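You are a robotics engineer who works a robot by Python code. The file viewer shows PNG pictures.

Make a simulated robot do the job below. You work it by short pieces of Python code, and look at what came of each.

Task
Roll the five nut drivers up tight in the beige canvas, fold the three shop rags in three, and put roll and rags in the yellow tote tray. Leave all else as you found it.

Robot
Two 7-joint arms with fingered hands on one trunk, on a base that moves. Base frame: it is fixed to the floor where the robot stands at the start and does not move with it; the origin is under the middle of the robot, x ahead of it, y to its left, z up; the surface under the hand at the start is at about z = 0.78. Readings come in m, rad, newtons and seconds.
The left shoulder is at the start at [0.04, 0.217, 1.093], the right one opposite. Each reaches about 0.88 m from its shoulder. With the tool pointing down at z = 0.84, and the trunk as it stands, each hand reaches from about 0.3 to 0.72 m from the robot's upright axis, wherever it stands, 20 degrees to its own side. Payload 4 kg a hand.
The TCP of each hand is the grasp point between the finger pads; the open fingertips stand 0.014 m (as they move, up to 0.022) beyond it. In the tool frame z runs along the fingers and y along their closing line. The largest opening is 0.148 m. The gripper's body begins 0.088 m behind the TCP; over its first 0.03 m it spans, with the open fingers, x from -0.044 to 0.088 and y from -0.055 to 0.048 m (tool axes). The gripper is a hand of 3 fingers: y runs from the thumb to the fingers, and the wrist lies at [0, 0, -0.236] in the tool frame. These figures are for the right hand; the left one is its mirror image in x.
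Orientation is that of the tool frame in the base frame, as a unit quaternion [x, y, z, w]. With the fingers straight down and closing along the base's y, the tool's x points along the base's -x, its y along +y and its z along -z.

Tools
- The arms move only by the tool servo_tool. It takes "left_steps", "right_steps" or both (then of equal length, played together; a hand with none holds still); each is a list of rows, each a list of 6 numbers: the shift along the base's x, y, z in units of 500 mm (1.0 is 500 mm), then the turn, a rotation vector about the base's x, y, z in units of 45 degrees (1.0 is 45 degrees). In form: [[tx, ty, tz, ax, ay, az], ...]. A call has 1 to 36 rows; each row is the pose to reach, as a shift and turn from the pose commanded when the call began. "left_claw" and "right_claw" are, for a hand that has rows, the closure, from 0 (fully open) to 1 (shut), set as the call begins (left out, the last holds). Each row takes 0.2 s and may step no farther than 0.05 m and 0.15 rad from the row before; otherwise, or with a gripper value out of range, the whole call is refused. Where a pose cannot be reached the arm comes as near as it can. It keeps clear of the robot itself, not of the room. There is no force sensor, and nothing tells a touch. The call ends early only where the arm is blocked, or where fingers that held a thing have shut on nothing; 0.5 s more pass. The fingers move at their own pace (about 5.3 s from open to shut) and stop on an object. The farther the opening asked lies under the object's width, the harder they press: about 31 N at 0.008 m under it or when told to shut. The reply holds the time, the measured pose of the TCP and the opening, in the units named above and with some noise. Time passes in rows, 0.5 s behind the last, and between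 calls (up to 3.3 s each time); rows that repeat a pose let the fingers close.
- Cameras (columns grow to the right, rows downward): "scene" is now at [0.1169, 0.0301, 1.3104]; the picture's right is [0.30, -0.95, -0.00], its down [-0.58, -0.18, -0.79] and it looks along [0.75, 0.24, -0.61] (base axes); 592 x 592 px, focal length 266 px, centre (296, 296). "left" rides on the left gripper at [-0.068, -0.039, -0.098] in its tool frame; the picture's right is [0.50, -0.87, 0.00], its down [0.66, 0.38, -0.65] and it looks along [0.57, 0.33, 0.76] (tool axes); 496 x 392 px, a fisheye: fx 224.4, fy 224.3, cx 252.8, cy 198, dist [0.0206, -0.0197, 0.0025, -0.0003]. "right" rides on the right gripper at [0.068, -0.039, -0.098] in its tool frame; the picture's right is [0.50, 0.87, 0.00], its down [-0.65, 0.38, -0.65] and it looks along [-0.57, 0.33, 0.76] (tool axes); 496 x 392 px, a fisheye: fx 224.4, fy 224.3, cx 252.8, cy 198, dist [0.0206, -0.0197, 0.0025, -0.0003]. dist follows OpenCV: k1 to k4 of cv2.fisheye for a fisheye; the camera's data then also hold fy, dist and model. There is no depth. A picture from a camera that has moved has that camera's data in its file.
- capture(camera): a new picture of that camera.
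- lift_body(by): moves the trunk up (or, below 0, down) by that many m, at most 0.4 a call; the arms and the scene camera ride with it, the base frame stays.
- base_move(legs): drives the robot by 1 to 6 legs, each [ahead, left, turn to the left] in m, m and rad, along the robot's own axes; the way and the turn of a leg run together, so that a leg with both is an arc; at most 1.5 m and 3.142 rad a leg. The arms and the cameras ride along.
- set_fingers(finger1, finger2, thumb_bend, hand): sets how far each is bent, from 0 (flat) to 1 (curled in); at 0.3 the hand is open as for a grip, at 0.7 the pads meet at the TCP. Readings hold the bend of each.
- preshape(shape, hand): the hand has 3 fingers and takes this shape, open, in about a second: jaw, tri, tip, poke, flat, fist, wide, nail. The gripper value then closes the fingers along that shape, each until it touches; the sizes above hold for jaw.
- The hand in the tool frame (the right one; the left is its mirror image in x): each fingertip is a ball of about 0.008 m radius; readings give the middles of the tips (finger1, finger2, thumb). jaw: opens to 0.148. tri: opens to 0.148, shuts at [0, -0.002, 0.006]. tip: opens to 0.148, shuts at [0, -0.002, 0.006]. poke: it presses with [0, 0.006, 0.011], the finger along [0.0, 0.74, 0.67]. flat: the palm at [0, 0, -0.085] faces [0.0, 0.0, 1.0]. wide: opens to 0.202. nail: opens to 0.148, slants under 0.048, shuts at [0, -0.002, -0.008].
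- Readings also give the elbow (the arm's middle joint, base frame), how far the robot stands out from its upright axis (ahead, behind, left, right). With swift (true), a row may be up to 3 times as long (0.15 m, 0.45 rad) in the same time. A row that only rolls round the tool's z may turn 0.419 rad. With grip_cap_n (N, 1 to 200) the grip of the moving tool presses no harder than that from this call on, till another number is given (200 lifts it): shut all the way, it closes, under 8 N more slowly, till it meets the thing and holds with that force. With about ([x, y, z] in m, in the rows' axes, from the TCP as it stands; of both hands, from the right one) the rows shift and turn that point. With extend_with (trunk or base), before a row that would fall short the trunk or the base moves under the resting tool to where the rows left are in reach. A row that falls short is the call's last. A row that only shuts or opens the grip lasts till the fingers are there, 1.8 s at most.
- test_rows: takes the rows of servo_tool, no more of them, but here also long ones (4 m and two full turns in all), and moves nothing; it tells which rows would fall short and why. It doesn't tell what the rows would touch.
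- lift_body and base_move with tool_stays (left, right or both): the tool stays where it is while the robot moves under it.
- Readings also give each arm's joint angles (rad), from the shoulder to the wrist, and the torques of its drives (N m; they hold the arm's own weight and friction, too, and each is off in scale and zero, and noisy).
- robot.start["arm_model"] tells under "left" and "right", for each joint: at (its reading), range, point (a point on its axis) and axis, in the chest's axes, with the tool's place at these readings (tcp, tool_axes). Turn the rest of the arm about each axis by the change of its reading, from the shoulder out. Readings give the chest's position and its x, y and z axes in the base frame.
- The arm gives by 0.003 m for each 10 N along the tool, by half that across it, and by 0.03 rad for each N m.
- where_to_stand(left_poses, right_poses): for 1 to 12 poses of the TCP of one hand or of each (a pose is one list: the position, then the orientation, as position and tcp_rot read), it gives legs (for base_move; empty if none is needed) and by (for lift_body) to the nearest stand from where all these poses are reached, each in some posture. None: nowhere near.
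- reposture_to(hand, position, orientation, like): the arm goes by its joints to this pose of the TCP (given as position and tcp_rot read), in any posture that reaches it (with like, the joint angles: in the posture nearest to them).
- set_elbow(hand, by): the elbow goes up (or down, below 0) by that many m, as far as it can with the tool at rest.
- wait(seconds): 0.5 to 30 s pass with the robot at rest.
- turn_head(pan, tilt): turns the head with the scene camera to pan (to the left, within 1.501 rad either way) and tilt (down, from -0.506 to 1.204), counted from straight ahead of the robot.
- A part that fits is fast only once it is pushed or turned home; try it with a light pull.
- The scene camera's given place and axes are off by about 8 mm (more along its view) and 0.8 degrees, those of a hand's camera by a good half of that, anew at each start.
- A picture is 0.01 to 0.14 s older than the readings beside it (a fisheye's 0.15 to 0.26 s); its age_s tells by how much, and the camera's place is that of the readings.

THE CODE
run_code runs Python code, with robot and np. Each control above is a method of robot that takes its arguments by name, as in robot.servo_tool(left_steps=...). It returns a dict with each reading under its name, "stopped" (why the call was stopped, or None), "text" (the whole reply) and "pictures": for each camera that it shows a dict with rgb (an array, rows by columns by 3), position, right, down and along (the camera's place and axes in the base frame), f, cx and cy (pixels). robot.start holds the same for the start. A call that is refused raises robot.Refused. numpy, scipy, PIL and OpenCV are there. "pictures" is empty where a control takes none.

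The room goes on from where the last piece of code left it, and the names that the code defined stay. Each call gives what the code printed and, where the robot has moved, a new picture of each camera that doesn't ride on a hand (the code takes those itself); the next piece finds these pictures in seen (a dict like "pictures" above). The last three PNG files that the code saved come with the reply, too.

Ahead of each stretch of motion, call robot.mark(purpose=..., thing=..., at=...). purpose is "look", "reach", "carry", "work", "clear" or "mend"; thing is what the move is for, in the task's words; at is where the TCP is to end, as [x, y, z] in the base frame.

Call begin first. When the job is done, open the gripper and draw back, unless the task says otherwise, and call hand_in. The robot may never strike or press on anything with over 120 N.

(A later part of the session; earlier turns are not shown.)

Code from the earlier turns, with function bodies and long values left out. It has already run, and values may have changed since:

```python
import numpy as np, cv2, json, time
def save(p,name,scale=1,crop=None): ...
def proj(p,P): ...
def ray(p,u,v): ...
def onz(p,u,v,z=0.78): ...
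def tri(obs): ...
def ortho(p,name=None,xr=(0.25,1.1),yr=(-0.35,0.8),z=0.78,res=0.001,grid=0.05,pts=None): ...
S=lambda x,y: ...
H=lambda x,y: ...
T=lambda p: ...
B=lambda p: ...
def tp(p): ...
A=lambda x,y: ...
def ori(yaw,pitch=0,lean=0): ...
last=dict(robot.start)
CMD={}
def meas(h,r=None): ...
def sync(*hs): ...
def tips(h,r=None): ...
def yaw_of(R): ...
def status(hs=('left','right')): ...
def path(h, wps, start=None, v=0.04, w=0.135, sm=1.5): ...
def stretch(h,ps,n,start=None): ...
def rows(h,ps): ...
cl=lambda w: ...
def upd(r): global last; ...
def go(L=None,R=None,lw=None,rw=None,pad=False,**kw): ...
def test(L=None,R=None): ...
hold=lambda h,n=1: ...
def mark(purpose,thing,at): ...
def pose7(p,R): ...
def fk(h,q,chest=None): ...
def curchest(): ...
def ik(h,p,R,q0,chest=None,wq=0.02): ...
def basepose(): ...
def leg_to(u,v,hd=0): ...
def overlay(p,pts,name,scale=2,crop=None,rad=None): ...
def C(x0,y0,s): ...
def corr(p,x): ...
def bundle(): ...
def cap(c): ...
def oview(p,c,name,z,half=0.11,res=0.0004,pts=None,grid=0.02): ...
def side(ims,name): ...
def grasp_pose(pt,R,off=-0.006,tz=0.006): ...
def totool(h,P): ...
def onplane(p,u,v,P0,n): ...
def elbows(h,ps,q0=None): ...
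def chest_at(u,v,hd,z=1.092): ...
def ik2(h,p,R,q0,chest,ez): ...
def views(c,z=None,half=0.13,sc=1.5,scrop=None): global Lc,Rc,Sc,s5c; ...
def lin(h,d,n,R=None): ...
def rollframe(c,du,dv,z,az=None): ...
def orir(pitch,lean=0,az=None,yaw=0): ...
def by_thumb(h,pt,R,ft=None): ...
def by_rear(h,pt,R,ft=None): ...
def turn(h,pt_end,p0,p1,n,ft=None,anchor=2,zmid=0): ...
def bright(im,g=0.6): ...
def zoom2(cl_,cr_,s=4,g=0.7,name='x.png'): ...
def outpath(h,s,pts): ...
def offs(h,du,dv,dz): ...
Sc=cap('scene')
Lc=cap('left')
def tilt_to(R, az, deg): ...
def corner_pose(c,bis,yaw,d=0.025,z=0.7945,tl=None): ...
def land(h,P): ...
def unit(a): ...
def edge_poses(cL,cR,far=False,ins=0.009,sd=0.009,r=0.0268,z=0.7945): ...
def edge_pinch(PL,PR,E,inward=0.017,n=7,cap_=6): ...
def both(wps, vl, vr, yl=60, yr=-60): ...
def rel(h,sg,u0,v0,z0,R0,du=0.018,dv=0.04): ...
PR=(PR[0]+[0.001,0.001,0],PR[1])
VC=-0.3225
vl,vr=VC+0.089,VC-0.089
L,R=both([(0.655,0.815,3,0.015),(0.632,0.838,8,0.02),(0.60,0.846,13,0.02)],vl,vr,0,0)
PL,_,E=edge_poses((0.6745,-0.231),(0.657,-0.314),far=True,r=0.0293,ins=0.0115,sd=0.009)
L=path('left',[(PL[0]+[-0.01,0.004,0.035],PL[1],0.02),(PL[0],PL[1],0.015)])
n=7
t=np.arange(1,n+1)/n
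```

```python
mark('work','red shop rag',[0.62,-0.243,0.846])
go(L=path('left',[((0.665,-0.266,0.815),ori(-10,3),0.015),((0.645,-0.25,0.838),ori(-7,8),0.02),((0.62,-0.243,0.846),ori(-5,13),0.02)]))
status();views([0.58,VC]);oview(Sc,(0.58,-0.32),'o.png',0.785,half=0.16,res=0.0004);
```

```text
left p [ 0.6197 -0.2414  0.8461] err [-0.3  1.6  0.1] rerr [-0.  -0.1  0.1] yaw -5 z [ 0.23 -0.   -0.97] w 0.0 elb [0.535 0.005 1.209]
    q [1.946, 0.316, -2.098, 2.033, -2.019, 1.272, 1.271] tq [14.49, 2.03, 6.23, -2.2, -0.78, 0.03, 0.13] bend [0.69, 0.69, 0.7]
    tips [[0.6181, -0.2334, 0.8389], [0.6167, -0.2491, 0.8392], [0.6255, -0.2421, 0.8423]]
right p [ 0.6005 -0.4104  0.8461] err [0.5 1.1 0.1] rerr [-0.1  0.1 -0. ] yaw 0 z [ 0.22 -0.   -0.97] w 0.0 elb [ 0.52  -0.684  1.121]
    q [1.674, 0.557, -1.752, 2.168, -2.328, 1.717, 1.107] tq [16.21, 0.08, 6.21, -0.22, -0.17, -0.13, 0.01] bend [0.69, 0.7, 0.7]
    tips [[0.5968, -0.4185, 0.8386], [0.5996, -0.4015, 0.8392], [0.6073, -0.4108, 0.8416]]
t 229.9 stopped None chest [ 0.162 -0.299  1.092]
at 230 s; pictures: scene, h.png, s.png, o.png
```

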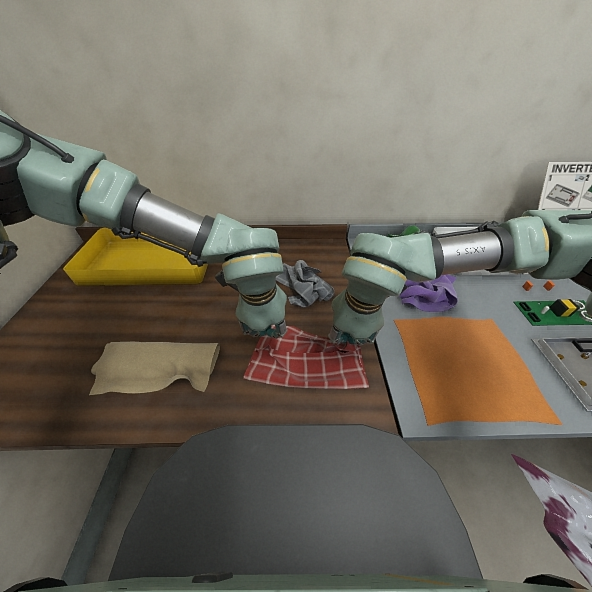

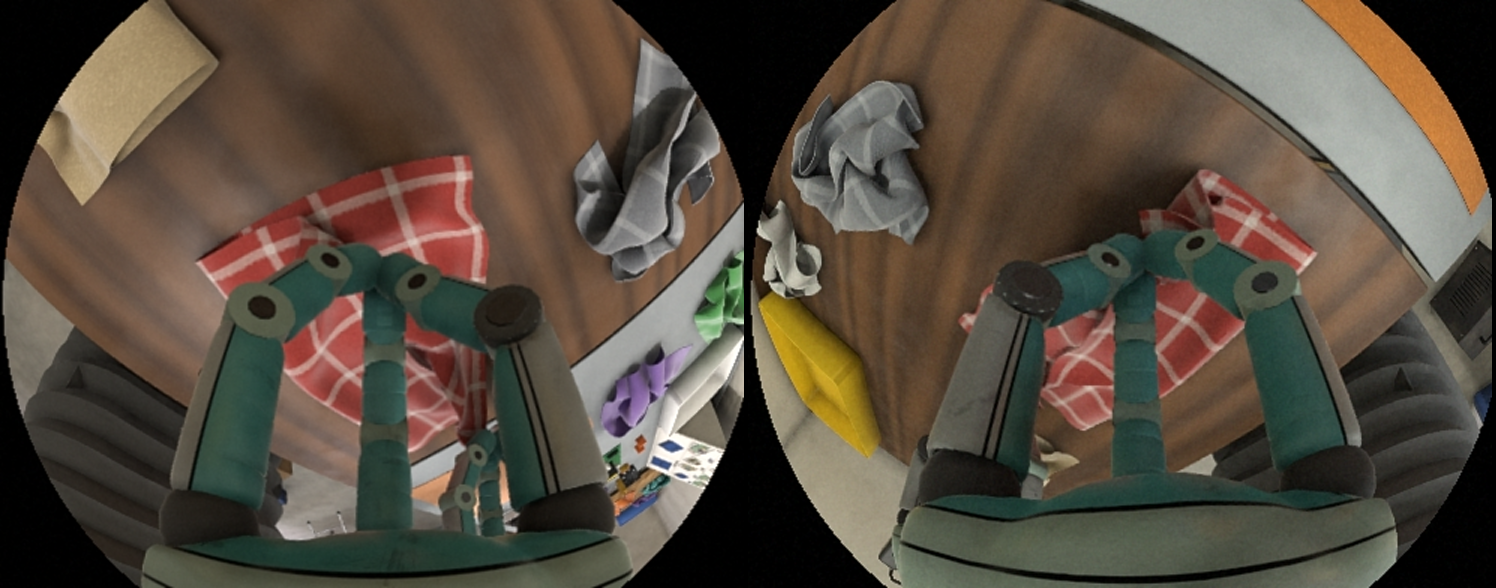

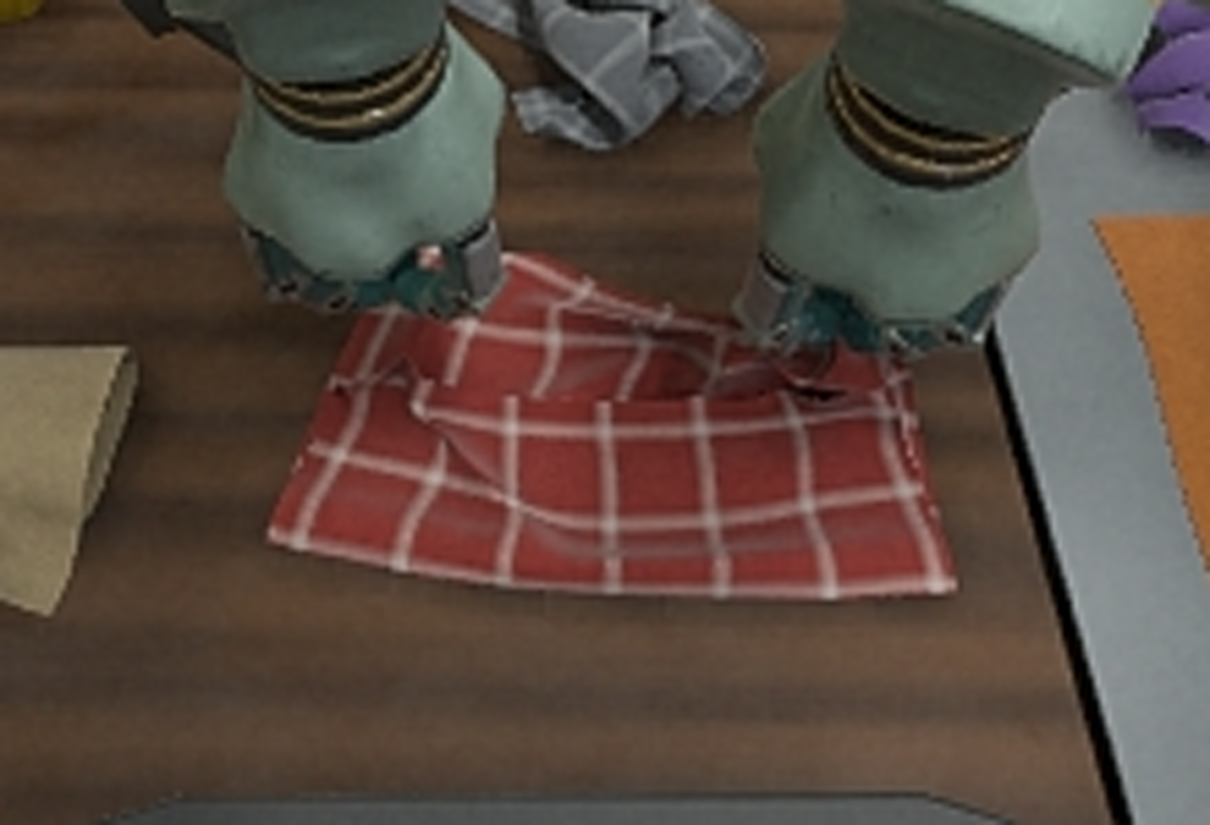

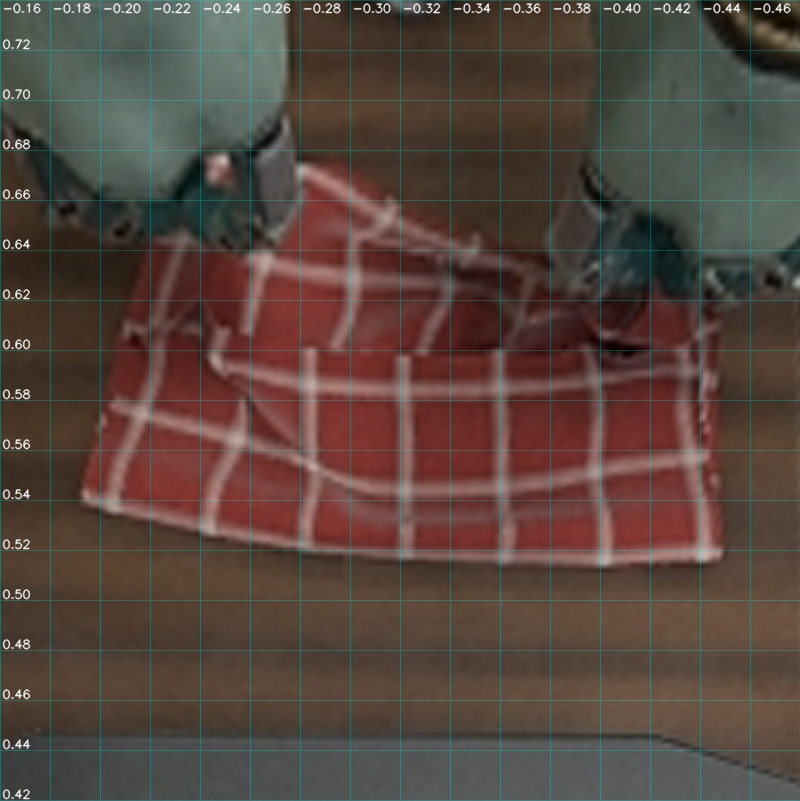

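```python
oview(Lc,(0.64,-0.27),'o.png',0.782,half=0.09,res=0.00025);
print(onz(Lc,470/1.5,155/1.5,0.782),onz(Sc,*s5c(515,252),0.782),onz(Sc,*s5c(590,280),0.782),onz(Sc,*s5c(668,306),0.782))
save(Lc,'l.png',5,crop=(210,80,370,290))
```

```text
[ 0.6891 -0.2445  0.782 ] [ 0.677  -0.2845  0.782 ] [ 0.6612 -0.3175  0.782 ] [ 0.647  -0.3507  0.782 ]
at 230 s; pictures: o.png, l.png
```

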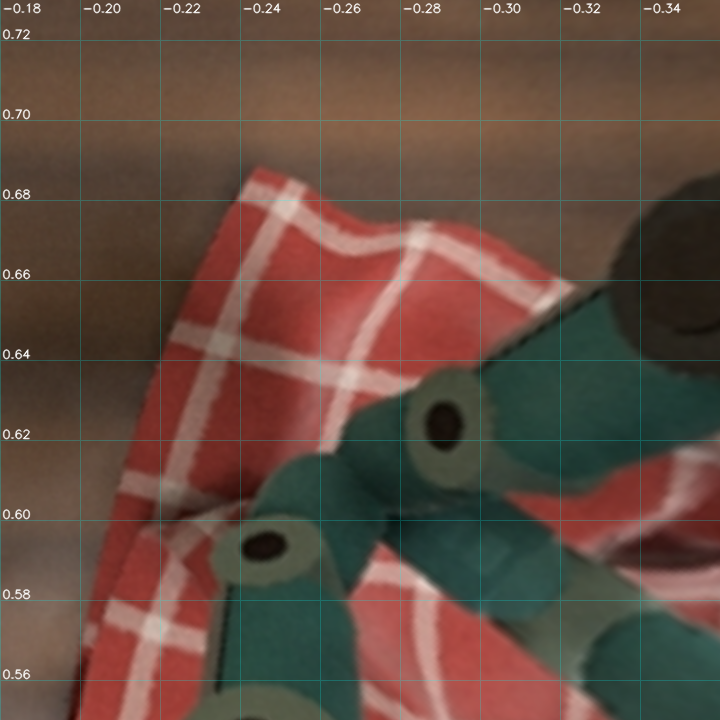

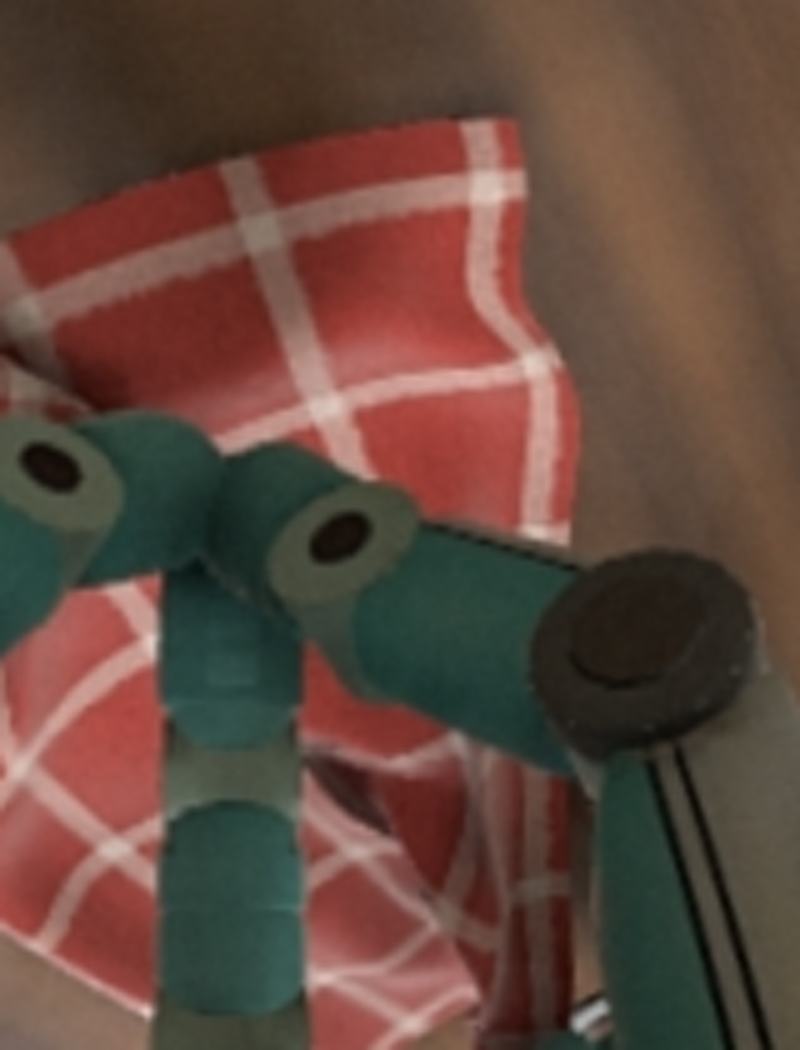

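```python
PL,_,E=edge_poses((0.688,-0.244),(0.660,-0.317),far=True,r=0.028,ins=0.012,sd=0.008)
print(PL[0],E)
mark('mend','red shop rag',PL[0])
L=path('left',[(PL[0]+[0.002,0.002,0.03],PL[1],0.02),(PL[0]+[0.001,0,0.004],PL[1],0.015),(PL[0]+[-0.003,0.001,0],PL[1],0.01)])
go(L=L,lw=0.04);status(['left'])
r=upd(robot.set_fingers(finger1=0.78,finger2=0.78,hand='left'))
status(['left']);print(r['text'][-400:]);views([0.60,VC])
```

```text
[ 0.6783 -0.2748  0.7945] [0.3581 0.9337 0.    ]
left p [ 0.6753 -0.2729  0.7954] err [0.  0.9 0.9] rerr [-0. -0.  0.] yaw -21 z [ 0. -0. -1.] w 0.0411 elb [ 0.558 -0.045  1.152]
    q [1.775, 0.178, -2.096, 1.515, -1.682, 1.299, 0.499] tq [15.31, 1.65, 5.77, -2.3, -0.49, -0.09, -0.01] bend [0.59, 0.6, 0.59]
    tips [[0.6711, -0.2447, 0.7894], [0.654, -0.2909, 0.7891], [0.7013, -0.283, 0.7898]]
t 231.9 stopped None chest [ 0.162 -0.299  1.092]
left p [ 0.675  -0.2727  0.7943] err [-0.3  1.2 -0.2] rerr [-0.1 -0.   0. ] yaw -21 z [ 0. -0. -1.] w 0.0234 elb [ 0.558 -0.045  1.152]
    q [1.775, 0.18, -2.098, 1.517, -1.686, 1.297, 0.503] tq [16.48, 1.02, 6.65, -3.05, -0.42, 0.06, 0.04] bend [0.67, 0.68, 0.59]
    tips [[0.6723, -0.2572, 0.7916], [0.6641, -0.2818, 0.7924], [0.7009, -0.2827, 0.7887]]
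t 233.3 stopped None chest [ 0.162 -0.299  1.092]
717, 1.108]
right_joint torques: [16.46, -0.14, 6.5, 0.29, -0.12, -0.13, 0.0]
right_elbow: [0.753, -0.415, 1.121]
trunk travel left (down, up): [-0.263, 0.243]
robot x, y, heading: [0.265, -0.2074, 0.412]
stands out: [0.6, 0.28, 0.33, 0.45]
chest position: [0.2697, -0.2077, 1.092]
chest axes: [[0.9164, 0.4002, -0.0049], [-0.4002, 0.9164, 0.0006], [0.0047, 0.0014, 1.0]]
head pan, tilt: [0.0, 0.801]
at 233 s; pictures: scene, h.png, s.png
```

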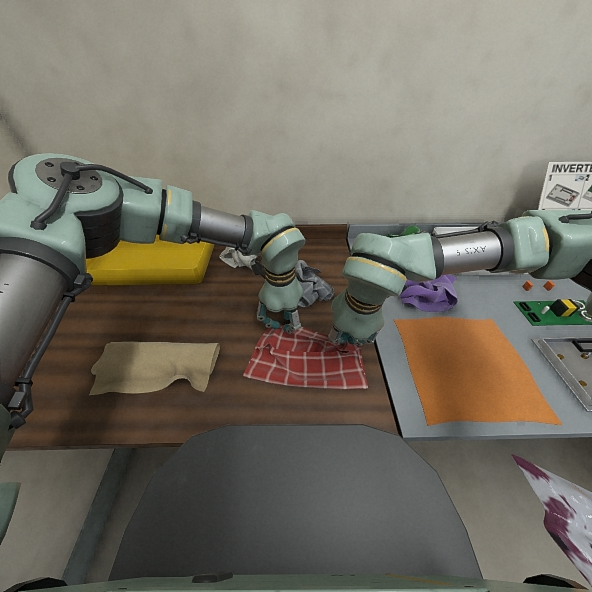

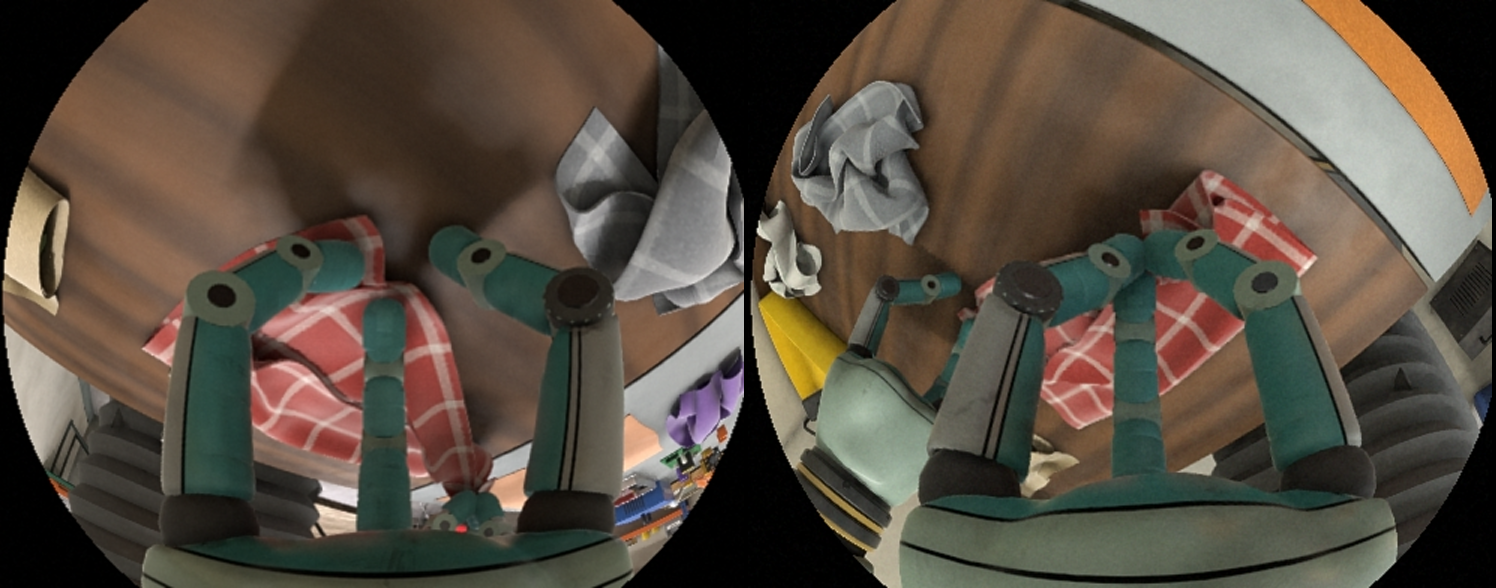

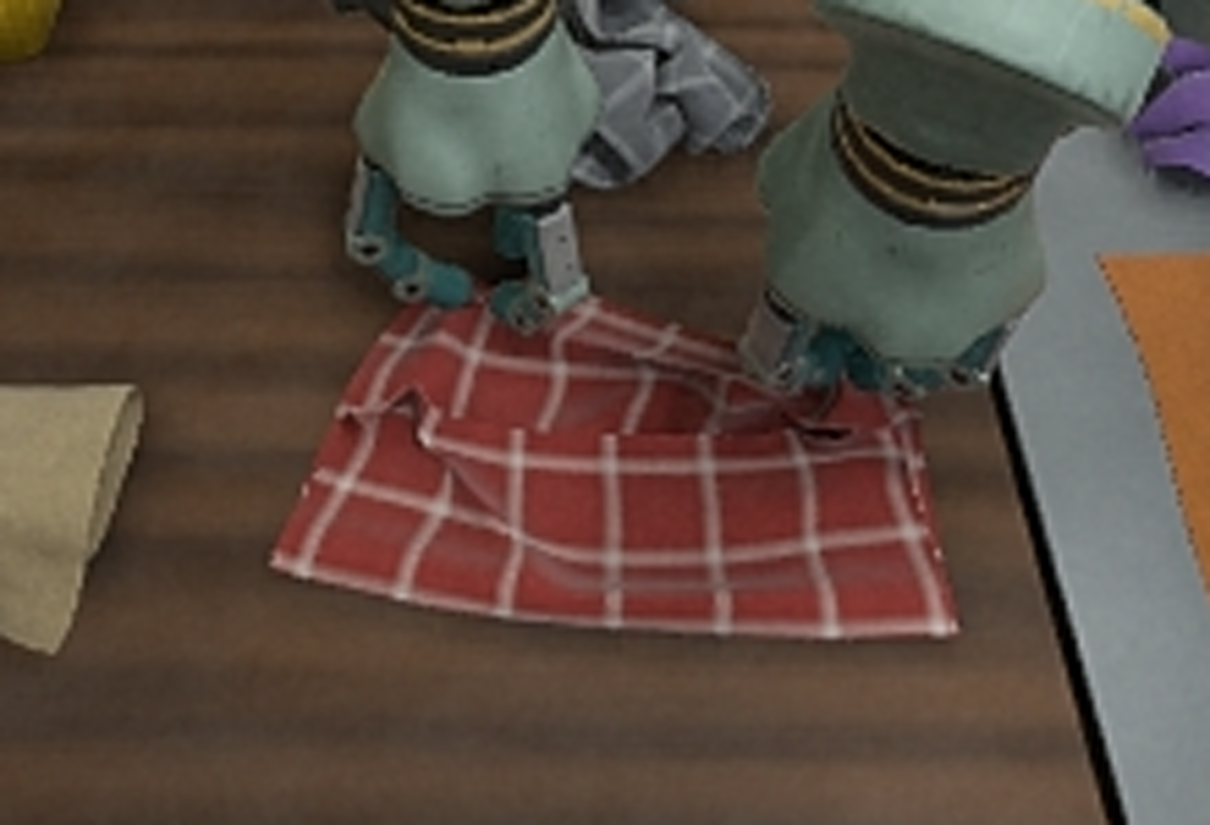

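```python
r=robot.capture(camera='left');print(r.keys())
print(r['text'][:700])
views([0.60,VC])
```

```text
dict_keys(['stopped', 'text', 'taken', 'pictures'])
taken
at 234 s; pictures: h.png, s.png
```

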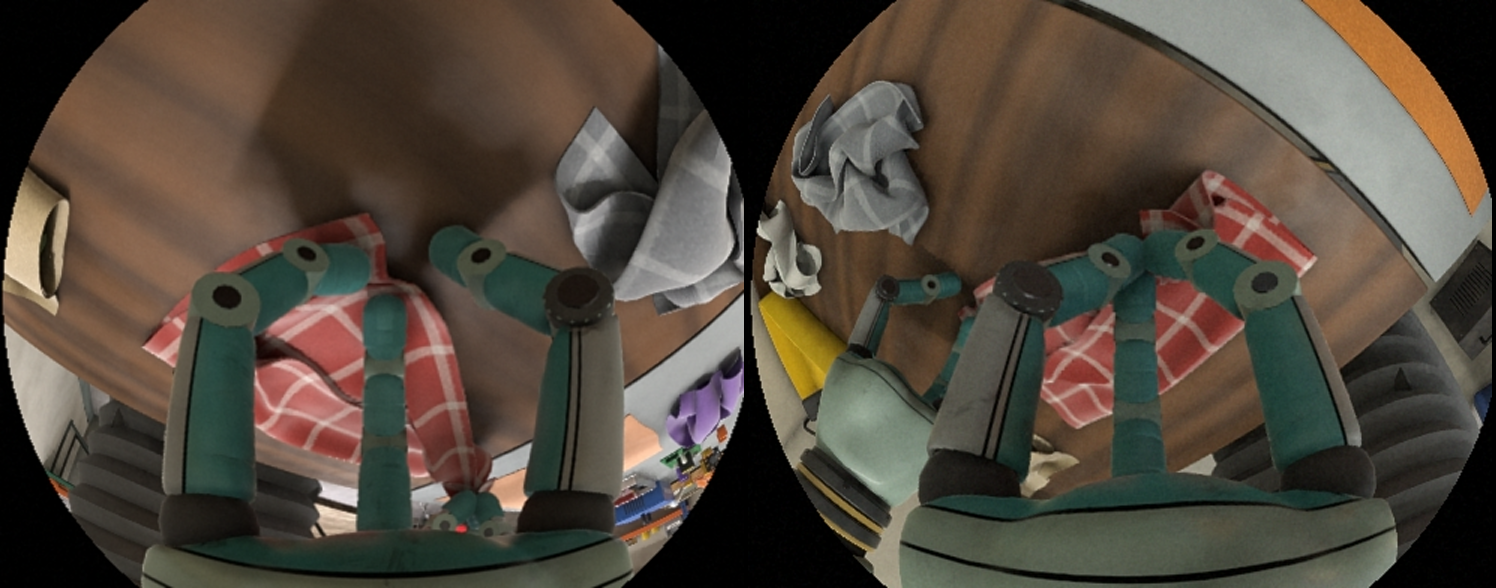

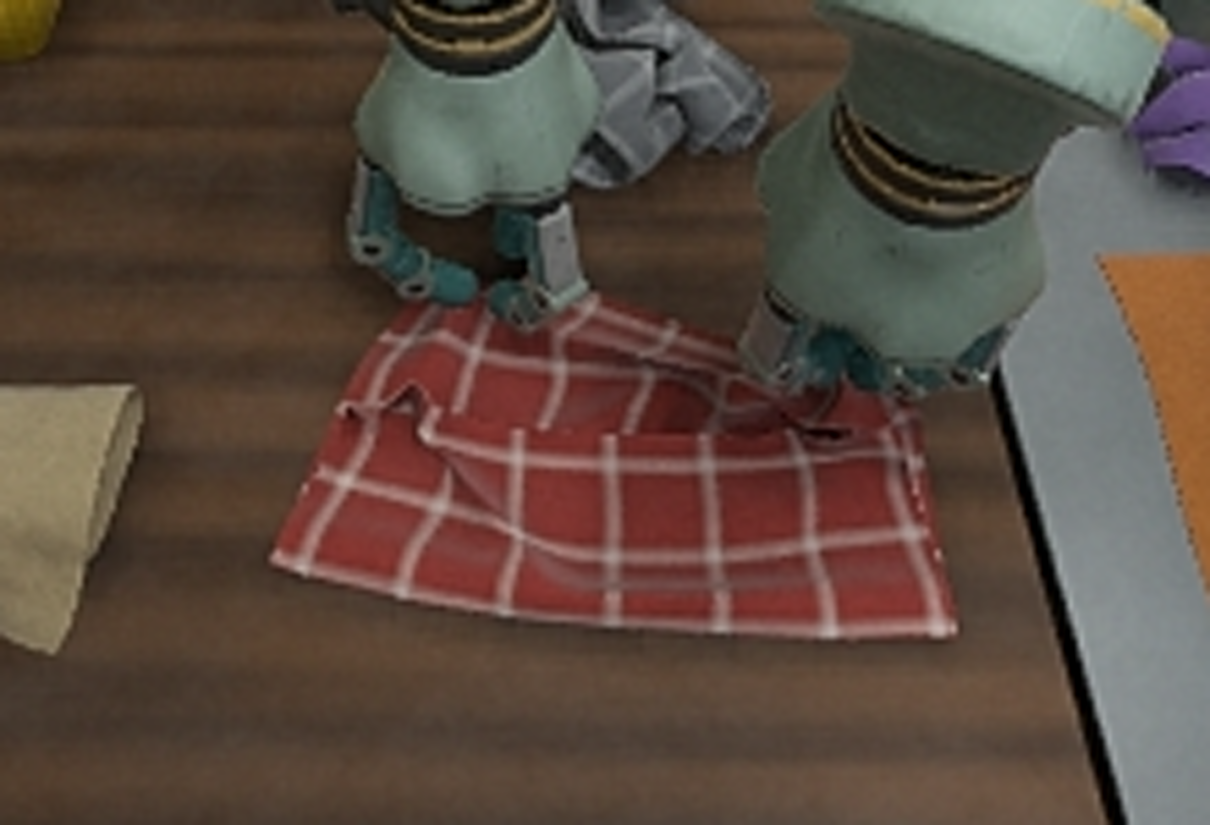

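```python
r=upd(robot.wait(seconds=1.0));status(['left']);print(last['left_fingertips']);views([0.60,VC])
```

```text
left p [ 0.675  -0.2727  0.7943] err [-0.3  1.2 -0.2] rerr [-0.1 -0.1  0. ] yaw -21 z [ 0. -0. -1.] w 0.0165 elb [ 0.558 -0.045  1.152]
    q [1.775, 0.18, -2.098, 1.517, -1.686, 1.297, 0.503] tq [16.03, 1.62, 6.54, -3.44, -0.37, 0.09, -0.01] bend [0.72, 0.72, 0.59]
    tips [[0.6753, -0.2664, 0.7947], [0.6698, -0.2769, 0.7944], [0.701, -0.2827, 0.7888]]
t 234.6 stopped None chest [ 0.163 -0.299  1.092]
[[-0.0059, 0.002, -0.0004], [0.0058, 0.0034, -0.0001], [0.0001, -0.0278, 0.0056]]
at 235 s; pictures: scene, h.png, s.png
```

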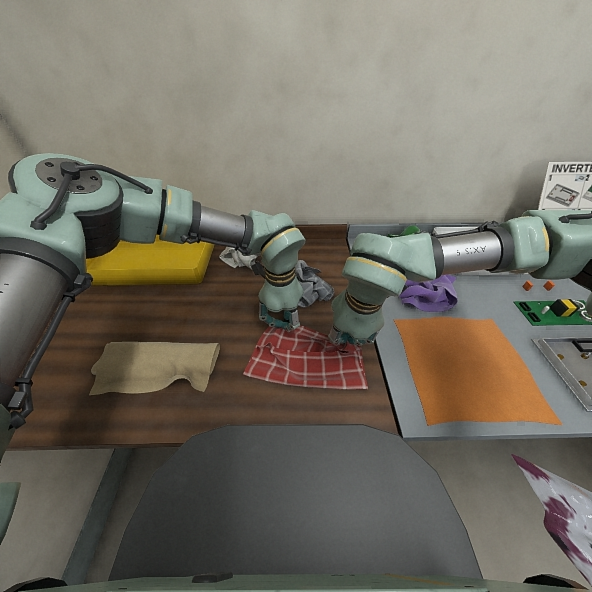

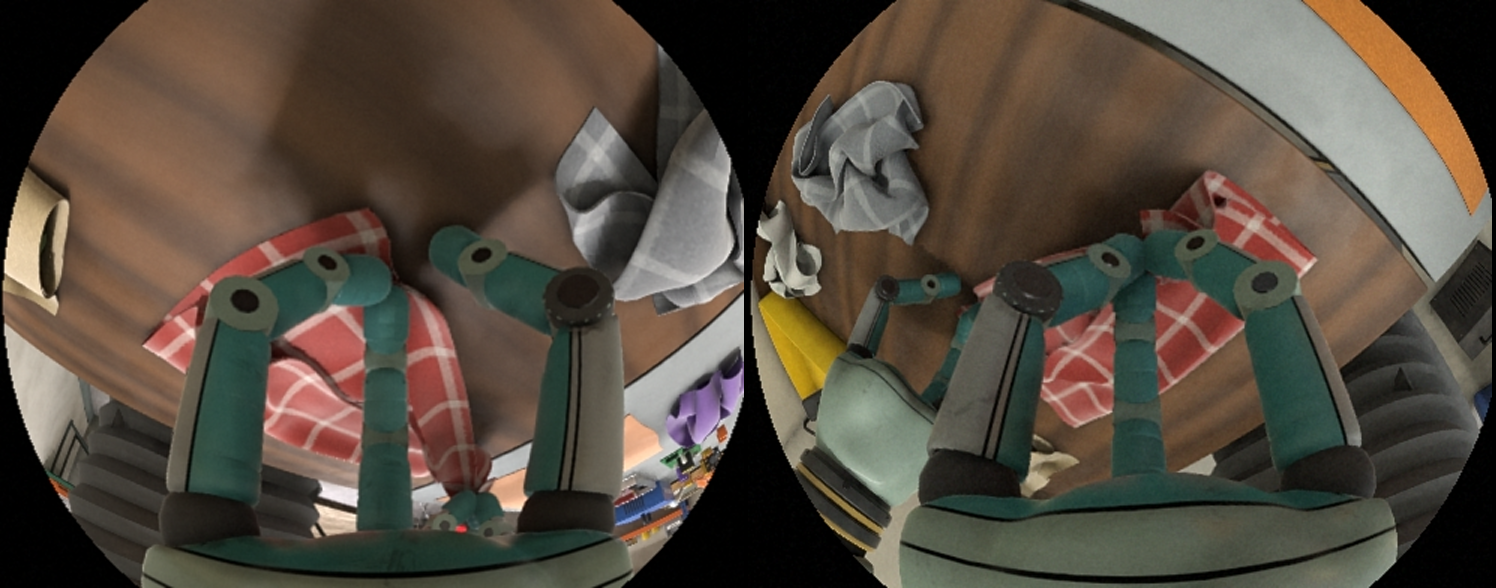

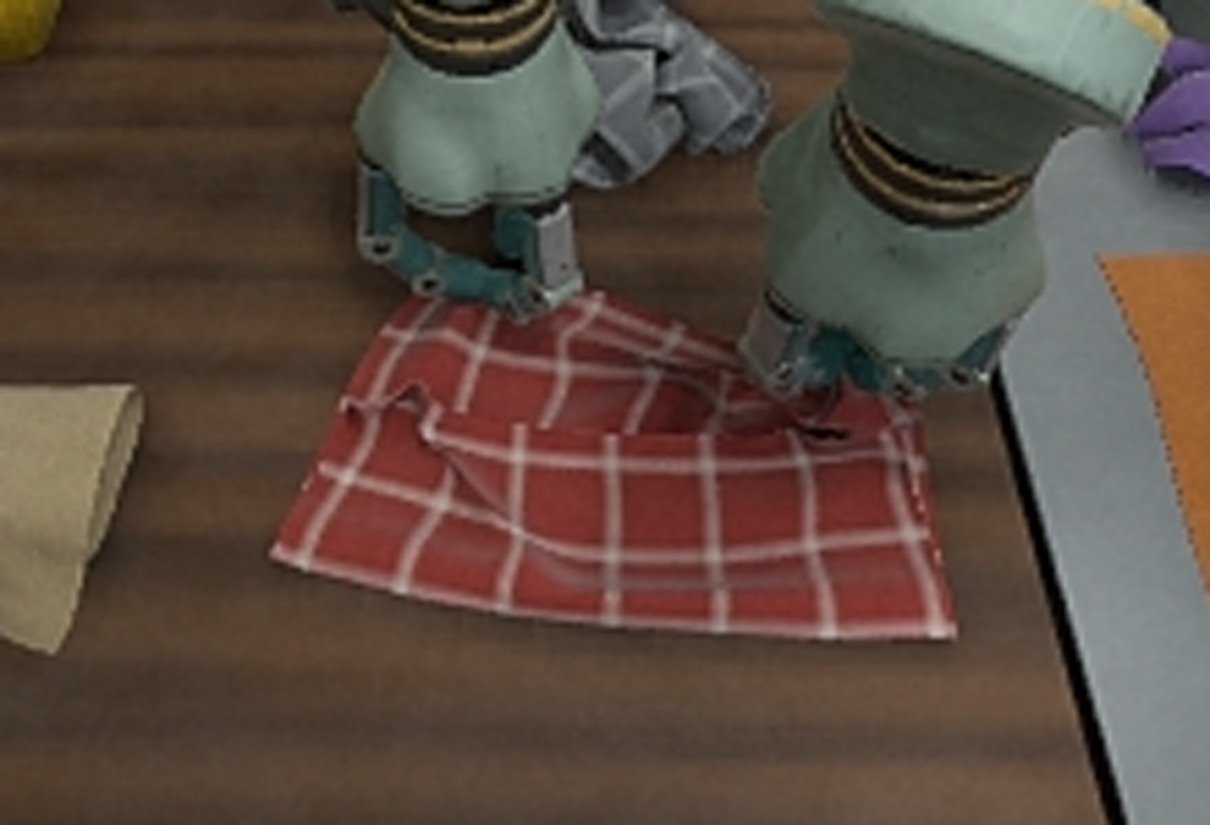

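```python
print([j['range'] for j in robot.start['arm_model']['left']['joints']] if 'joints' in robot.start['arm_model']['left'] else robot.start['arm_model']['left'].keys())
c=onz(Lc,373/1.5,208/1.5,0.783);e2=onz(Lc,447/1.5,320/1.5,0.785);print(c,e2,onz(Sc,*s5c(603,293),0.785),onz(Sc,*s5c(680,325),0.79))
def pair_pose(h,c,e,far,pitch=0,r=0.028,ins=0.012,sd=0.008,ztip=0.7885):
    # thumb (outer) and finger2 (inner) on the edge; c corner, e unit vector along the edge from right to left
    e=unit(e[:2]);n=np.array([e[1],-e[0]]);az=np.degrees(np.arctan2(n[1],n[0]));sg=1 if h=='left' else -1
    R=orir(pitch,0,az,60*sg)
    mid=np.array(c[:2])-sg*e*(sd+r*0.866)+(-n if far else n)*ins
    ft=np.array([[0,-r,0.006],[sg*r*0.866,r/2,0.006]]).mean(0)
    return (np.r_[mid,ztip]-R.apply(ft),R)
PL=pair_pose('left',c,(0.39,0.92),True,-15);print(PL[0],[ (PL[0]+PL[1].apply(f)).round(4) for f in ([-0.0242,0.014,0.006],[0.0242,0.014,0.006],[0,-0.028,0.006])])
L=path('left',[(CMD['left'][0]+[0,0,0.022],None,0.015),(PL[0]+[0,0,0.024],PL[1])],w=0.145)
r=test(L=L);print(len(L),elbows('left',L)[-1].round(2))
```

```text
dict_keys(['at', 'range', 'point', 'axis', 'slides', 'tcp', 'tool_axes'])
[ 0.6931 -0.2523  0.783 ] [ 0.6723 -0.3111  0.785 ] [ 0.673  -0.3212  0.785 ] [ 0.6514 -0.3535  0.79  ]
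[ 0.6584 -0.2727  0.7979] [array([ 0.6321, -0.2615,  0.7994]), array([ 0.66  , -0.2996,  0.7885]), array([ 0.6789, -0.255 ,  0.7885])]
every row is in reach
left fingertips at the last pose, as now bent (base frame): [[0.706, 0.02, 0.824], [0.716, 0.013, 0.821], [0.724, 0.043, 0.813]]
11 [ 0.56 -0.09  1.15  0.    0.    1.78  0.06 -2.13  1.24 -1.49  1.63  1.15]
at 235 s; pictures: scene
```

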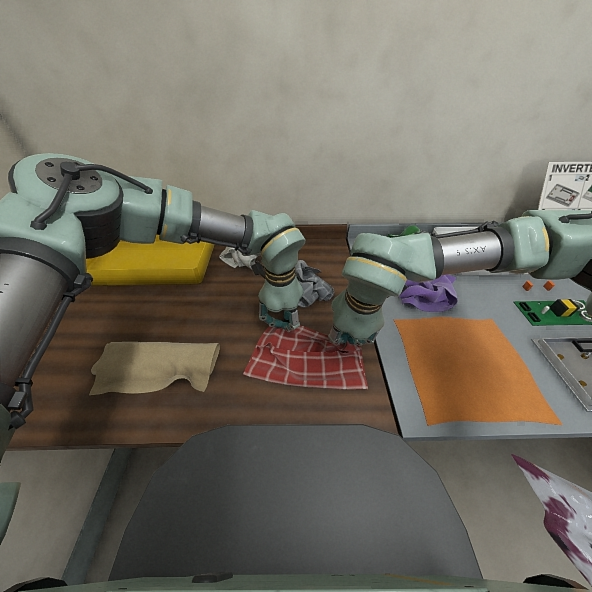

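```python
print(robot.start['arm_model']['left']['range'])
mark('mend','red shop rag',PL[0])
go(L=L,lw=0.04);status(['left']);views([0.60,VC])
oview(Lc,(0.66,-0.27),'o.png',0.783,half=0.07,res=0.00025,pts=land('left',PL));
```

```text
[[-1.15192, 2.96706], [-0.40143, 2.56563], [-2.56563, 2.56563], [0.03491, 2.51327], [-2.86234, 2.86234], [-2.86234, 2.86234], [-3.00197, 3.00197]]
left p [ 0.6586 -0.2716  0.8213] err [ 0.2  1.  -0.6] rerr [-0.1 -0.2  0. ] yaw 38 z [-0.24  0.1  -0.97] w 0.0395 elb [ 0.559 -0.083  1.156]
    q [1.785, 0.075, -2.114, 1.278, -1.506, 1.62, 1.176] tq [17.17, 1.54, 6.42, -3.85, -0.29, 0.26, 0.0] bend [0.6, 0.6, 0.59]
    tips [[0.6329, -0.2604, 0.8224], [0.6606, -0.2977, 0.8116], [0.6791, -0.2542, 0.8123]]
t 237.3 stopped None chest [ 0.163 -0.299  1.092]
at 237 s; pictures: scene, h.png, s.png, o.png
```

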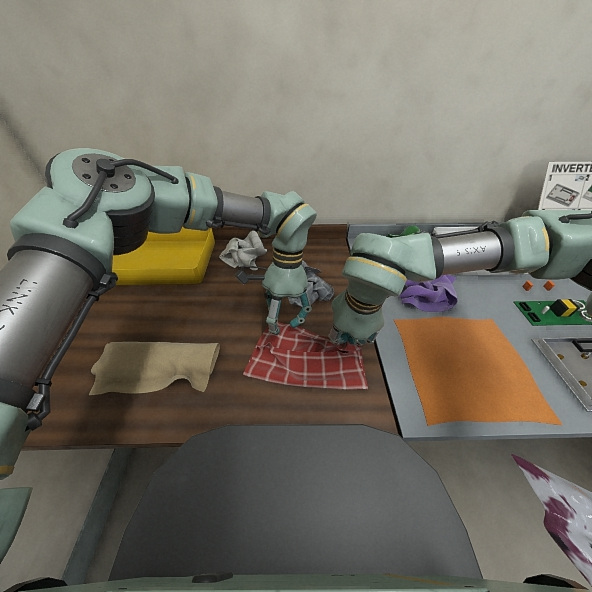

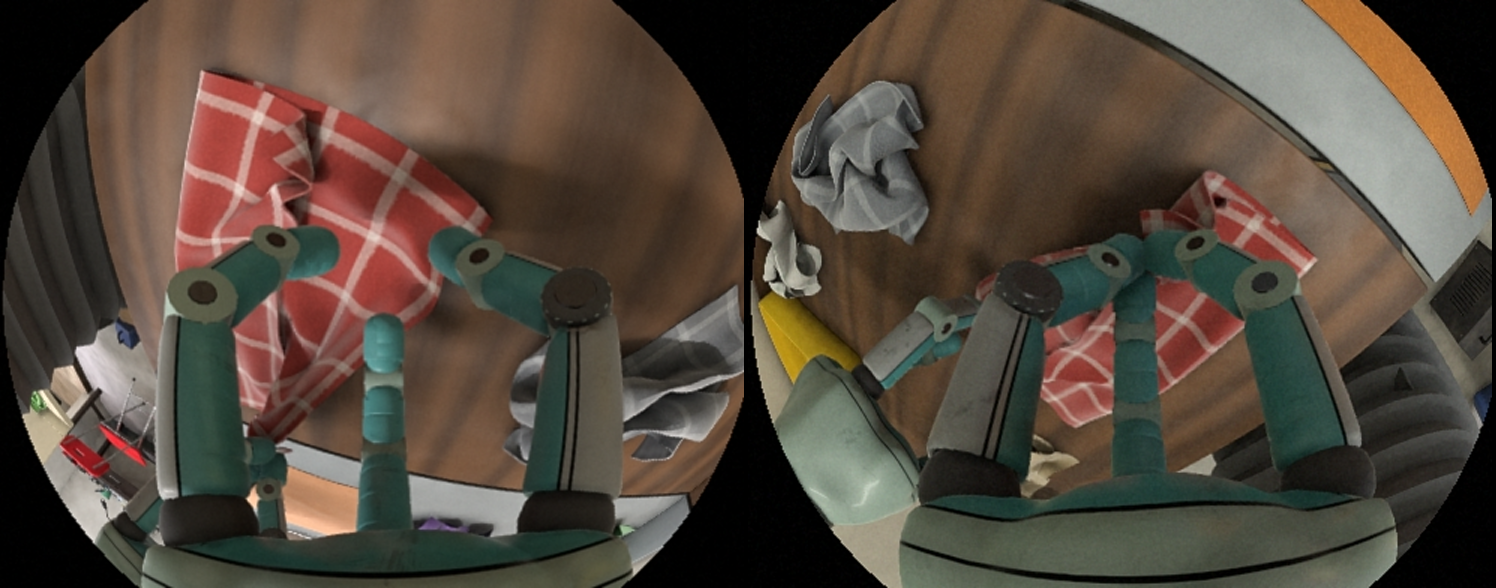

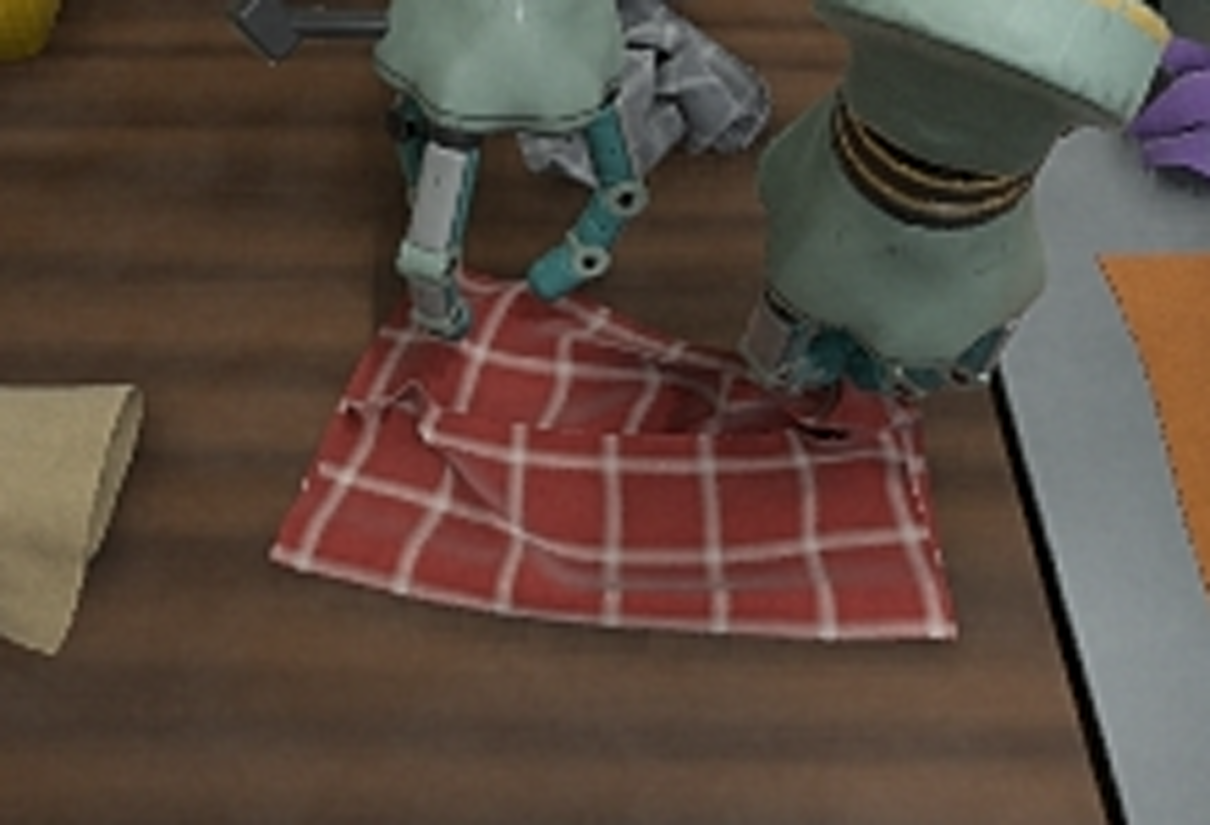

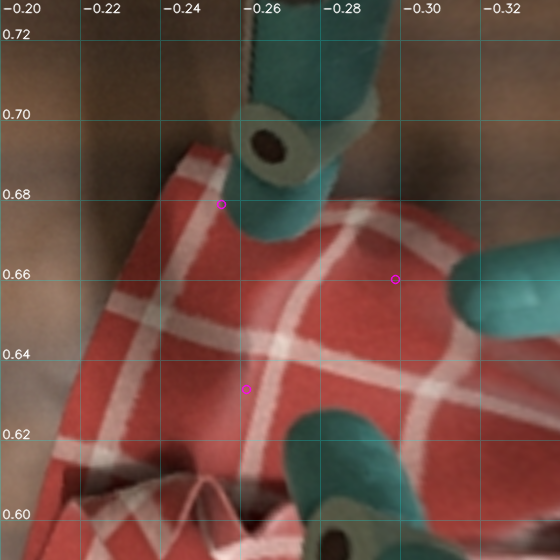

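```python
PL=(PL[0]+[0.002,0,0],PL[1])
go(L=path('left',[(PL[0],PL[1],0.015)]))
n=7;t=np.arange(1,n+1)/n
go(L=[(PL[0]+np.array([0,0,-0.0027*x]),PL[1]) for x in t],lw=0,grip_cap_n=7)
status(['left'])
p=CMD['left'][0]
go(L=path('left',[(p+[0,0,0.004],None,0.003),(p+[-0.008,0.008,0.022],None,0.012)]))
status(['left']);views([0.60,VC])
```

```text
left p [ 0.6609 -0.2719  0.7981] err [0.5 0.8 2.9] rerr [-0.1 -0.3  0.1] yaw 38 z [-0.23  0.1  -0.97] w 0.0 elb [ 0.561 -0.086  1.139]
    q [1.74, 0.066, -2.124, 1.25, -1.522, 1.588, 1.182] tq [14.17, 1.6, 4.93, -2.1, -0.33, -0.08, 0.01] bend [0.7, 0.69, 0.7]
    tips [[0.6538, -0.2696, 0.7919], [0.657, -0.2808, 0.7911], [0.6669, -0.2651, 0.7905]]
t 242.3 stopped None chest [ 0.162 -0.299  1.092]
left p [ 0.6527 -0.2638  0.8173] err [0.3 0.9 0.1] rerr [-0.1 -0.2  0. ] yaw 38 z [-0.24  0.1  -0.97] w 0.0 elb [ 0.559 -0.072  1.156]
    q [1.785, 0.105, -2.114, 1.328, -1.517, 1.595, 1.208] tq [17.82, 1.9, 5.63, -3.12, -0.27, 0.36, -0.05] bend [0.7, 0.69, 0.7]
    tips [[0.6455, -0.2614, 0.8111], [0.6489, -0.2712, 0.809], [0.6587, -0.257, 0.8097]]
t 243.8 stopped None chest [ 0.163 -0.299  1.092]
at 244 s; pictures: scene, h.png, s.png
```

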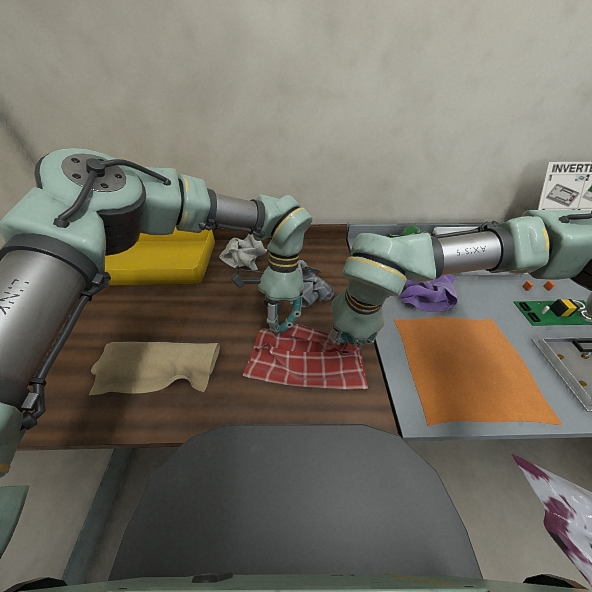

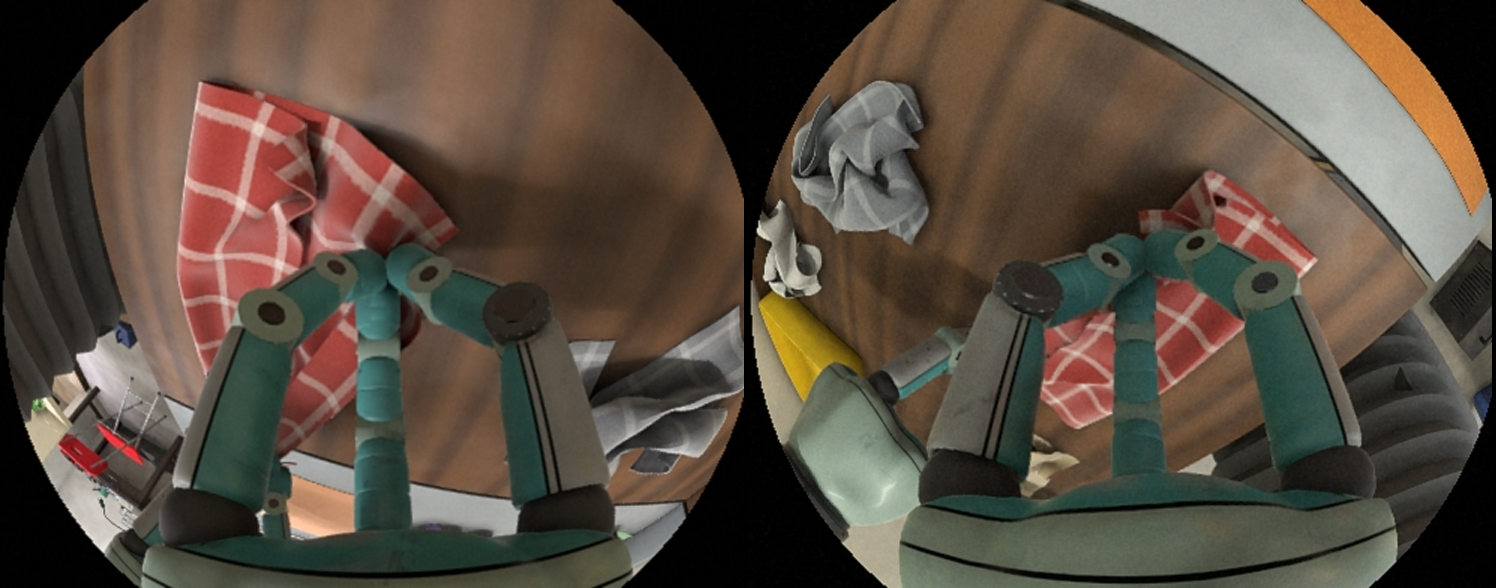

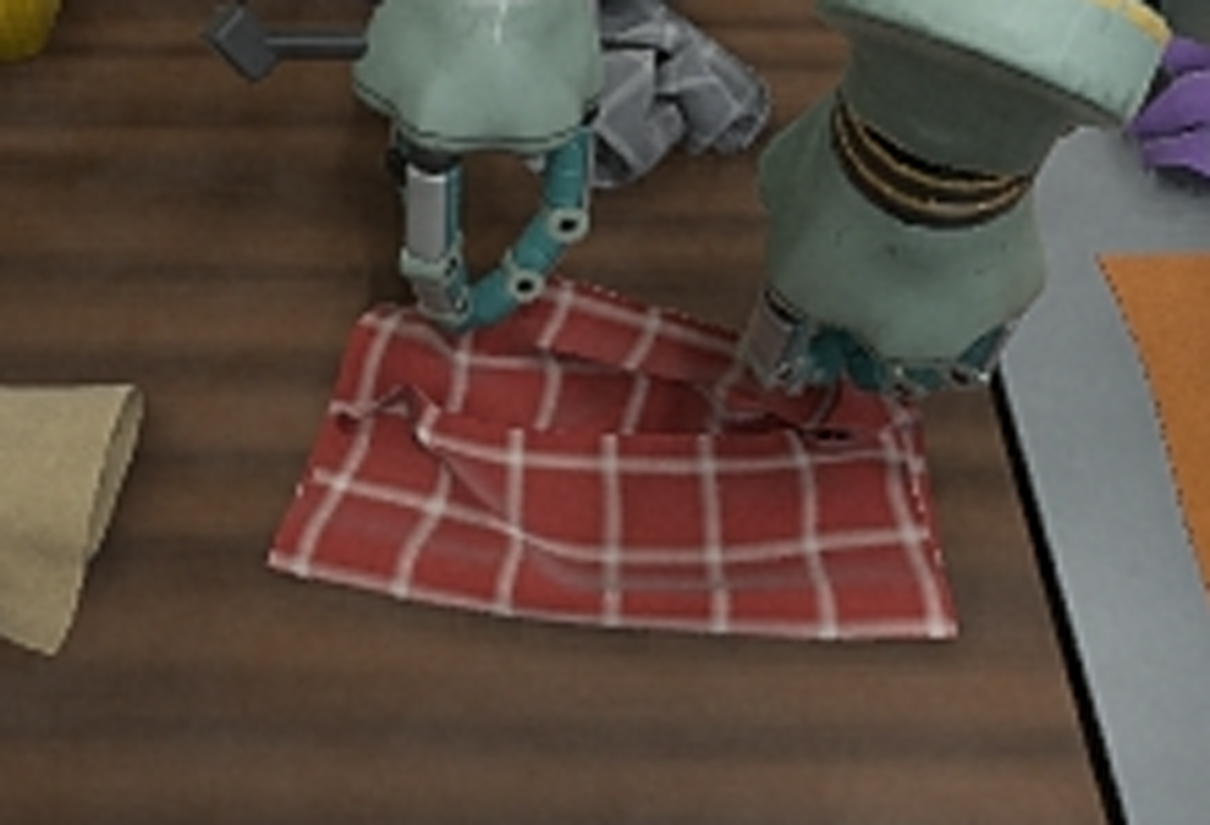

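```python
mark('work','red shop rag',[0.535,-0.411,0.814])
L=path('left',[((0.65,-0.245,0.838),orir(-8,0,-15,60),0.018),((0.622,-0.237,0.849),orir(0,0,-10,60),0.018),((0.586,-0.235,0.839),orir(8,0,-7,60),0.018),((0.556,-0.235,0.816),orir(15,0,-6,60),0.018)])
R=path('right',[((0.568,-0.411,0.837),ori(-3,18),0.018),((0.535,-0.411,0.815),ori(-5,22),0.018)])
R=hold('right',len(L)-len(R))+R
r=test(L,R)
if 'every row' in r['text']:
    go(L,R);status();views([0.58,VC]);oview(Sc,(0.58,-0.32),'o.png',0.785,half=0.16,res=0.0004)
```

```text
every row is in reach
left fingertips at the last pose, as now bent (base frame): [[0.599, 0.009, 0.808], [0.61, 0.005, 0.809], [0.607, 0.022, 0.811]]
right fingertips at the last pose, as now bent (base frame): [[0.656, -0.165, 0.807], [0.653, -0.149, 0.808], [0.662, -0.155, 0.811]]
left p [ 0.5563 -0.2339  0.8162] err [0.3 1.1 0.2] rerr [-0.1 -0.1  0.3] yaw 55 z [ 0.26 -0.03 -0.97] w 0.0 elb [0.54  0.006 1.192]
    q [1.897, 0.318, -2.138, 2.29, -2.286, 1.302, 2.63] tq [12.89, 1.22, 5.94, -1.19, -0.6, 0.09, 0.03] bend [0.7, 0.7, 0.7]
    tips [[0.5519, -0.2325, 0.8082], [0.5611, -0.2404, 0.8104], [0.5622, -0.2276, 0.8101]]
right p [ 0.5351 -0.4099  0.8151] err [0.1 1.1 0.1] rerr [ 0.1  0.1 -0.1] yaw -5 z [ 0.37  0.   -0.93] w 0.0 elb [ 0.529 -0.668  1.095]
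    q [1.6, 0.506, -1.868, 2.494, -2.735, 1.881, 1.524] tq [14.8, 0.27, 4.97, 0.24, -0.15, -0.13, -0.07] bend [0.69, 0.69, 0.7]
    tips [[0.532, -0.4175, 0.8068], [0.536, -0.4009, 0.8085], [0.5426, -0.4109, 0.8109]]
t 246.5 stopped None chest [ 0.162 -0.299  1.093]
at 247 s; pictures: scene, h.png, s.png, o.png
```

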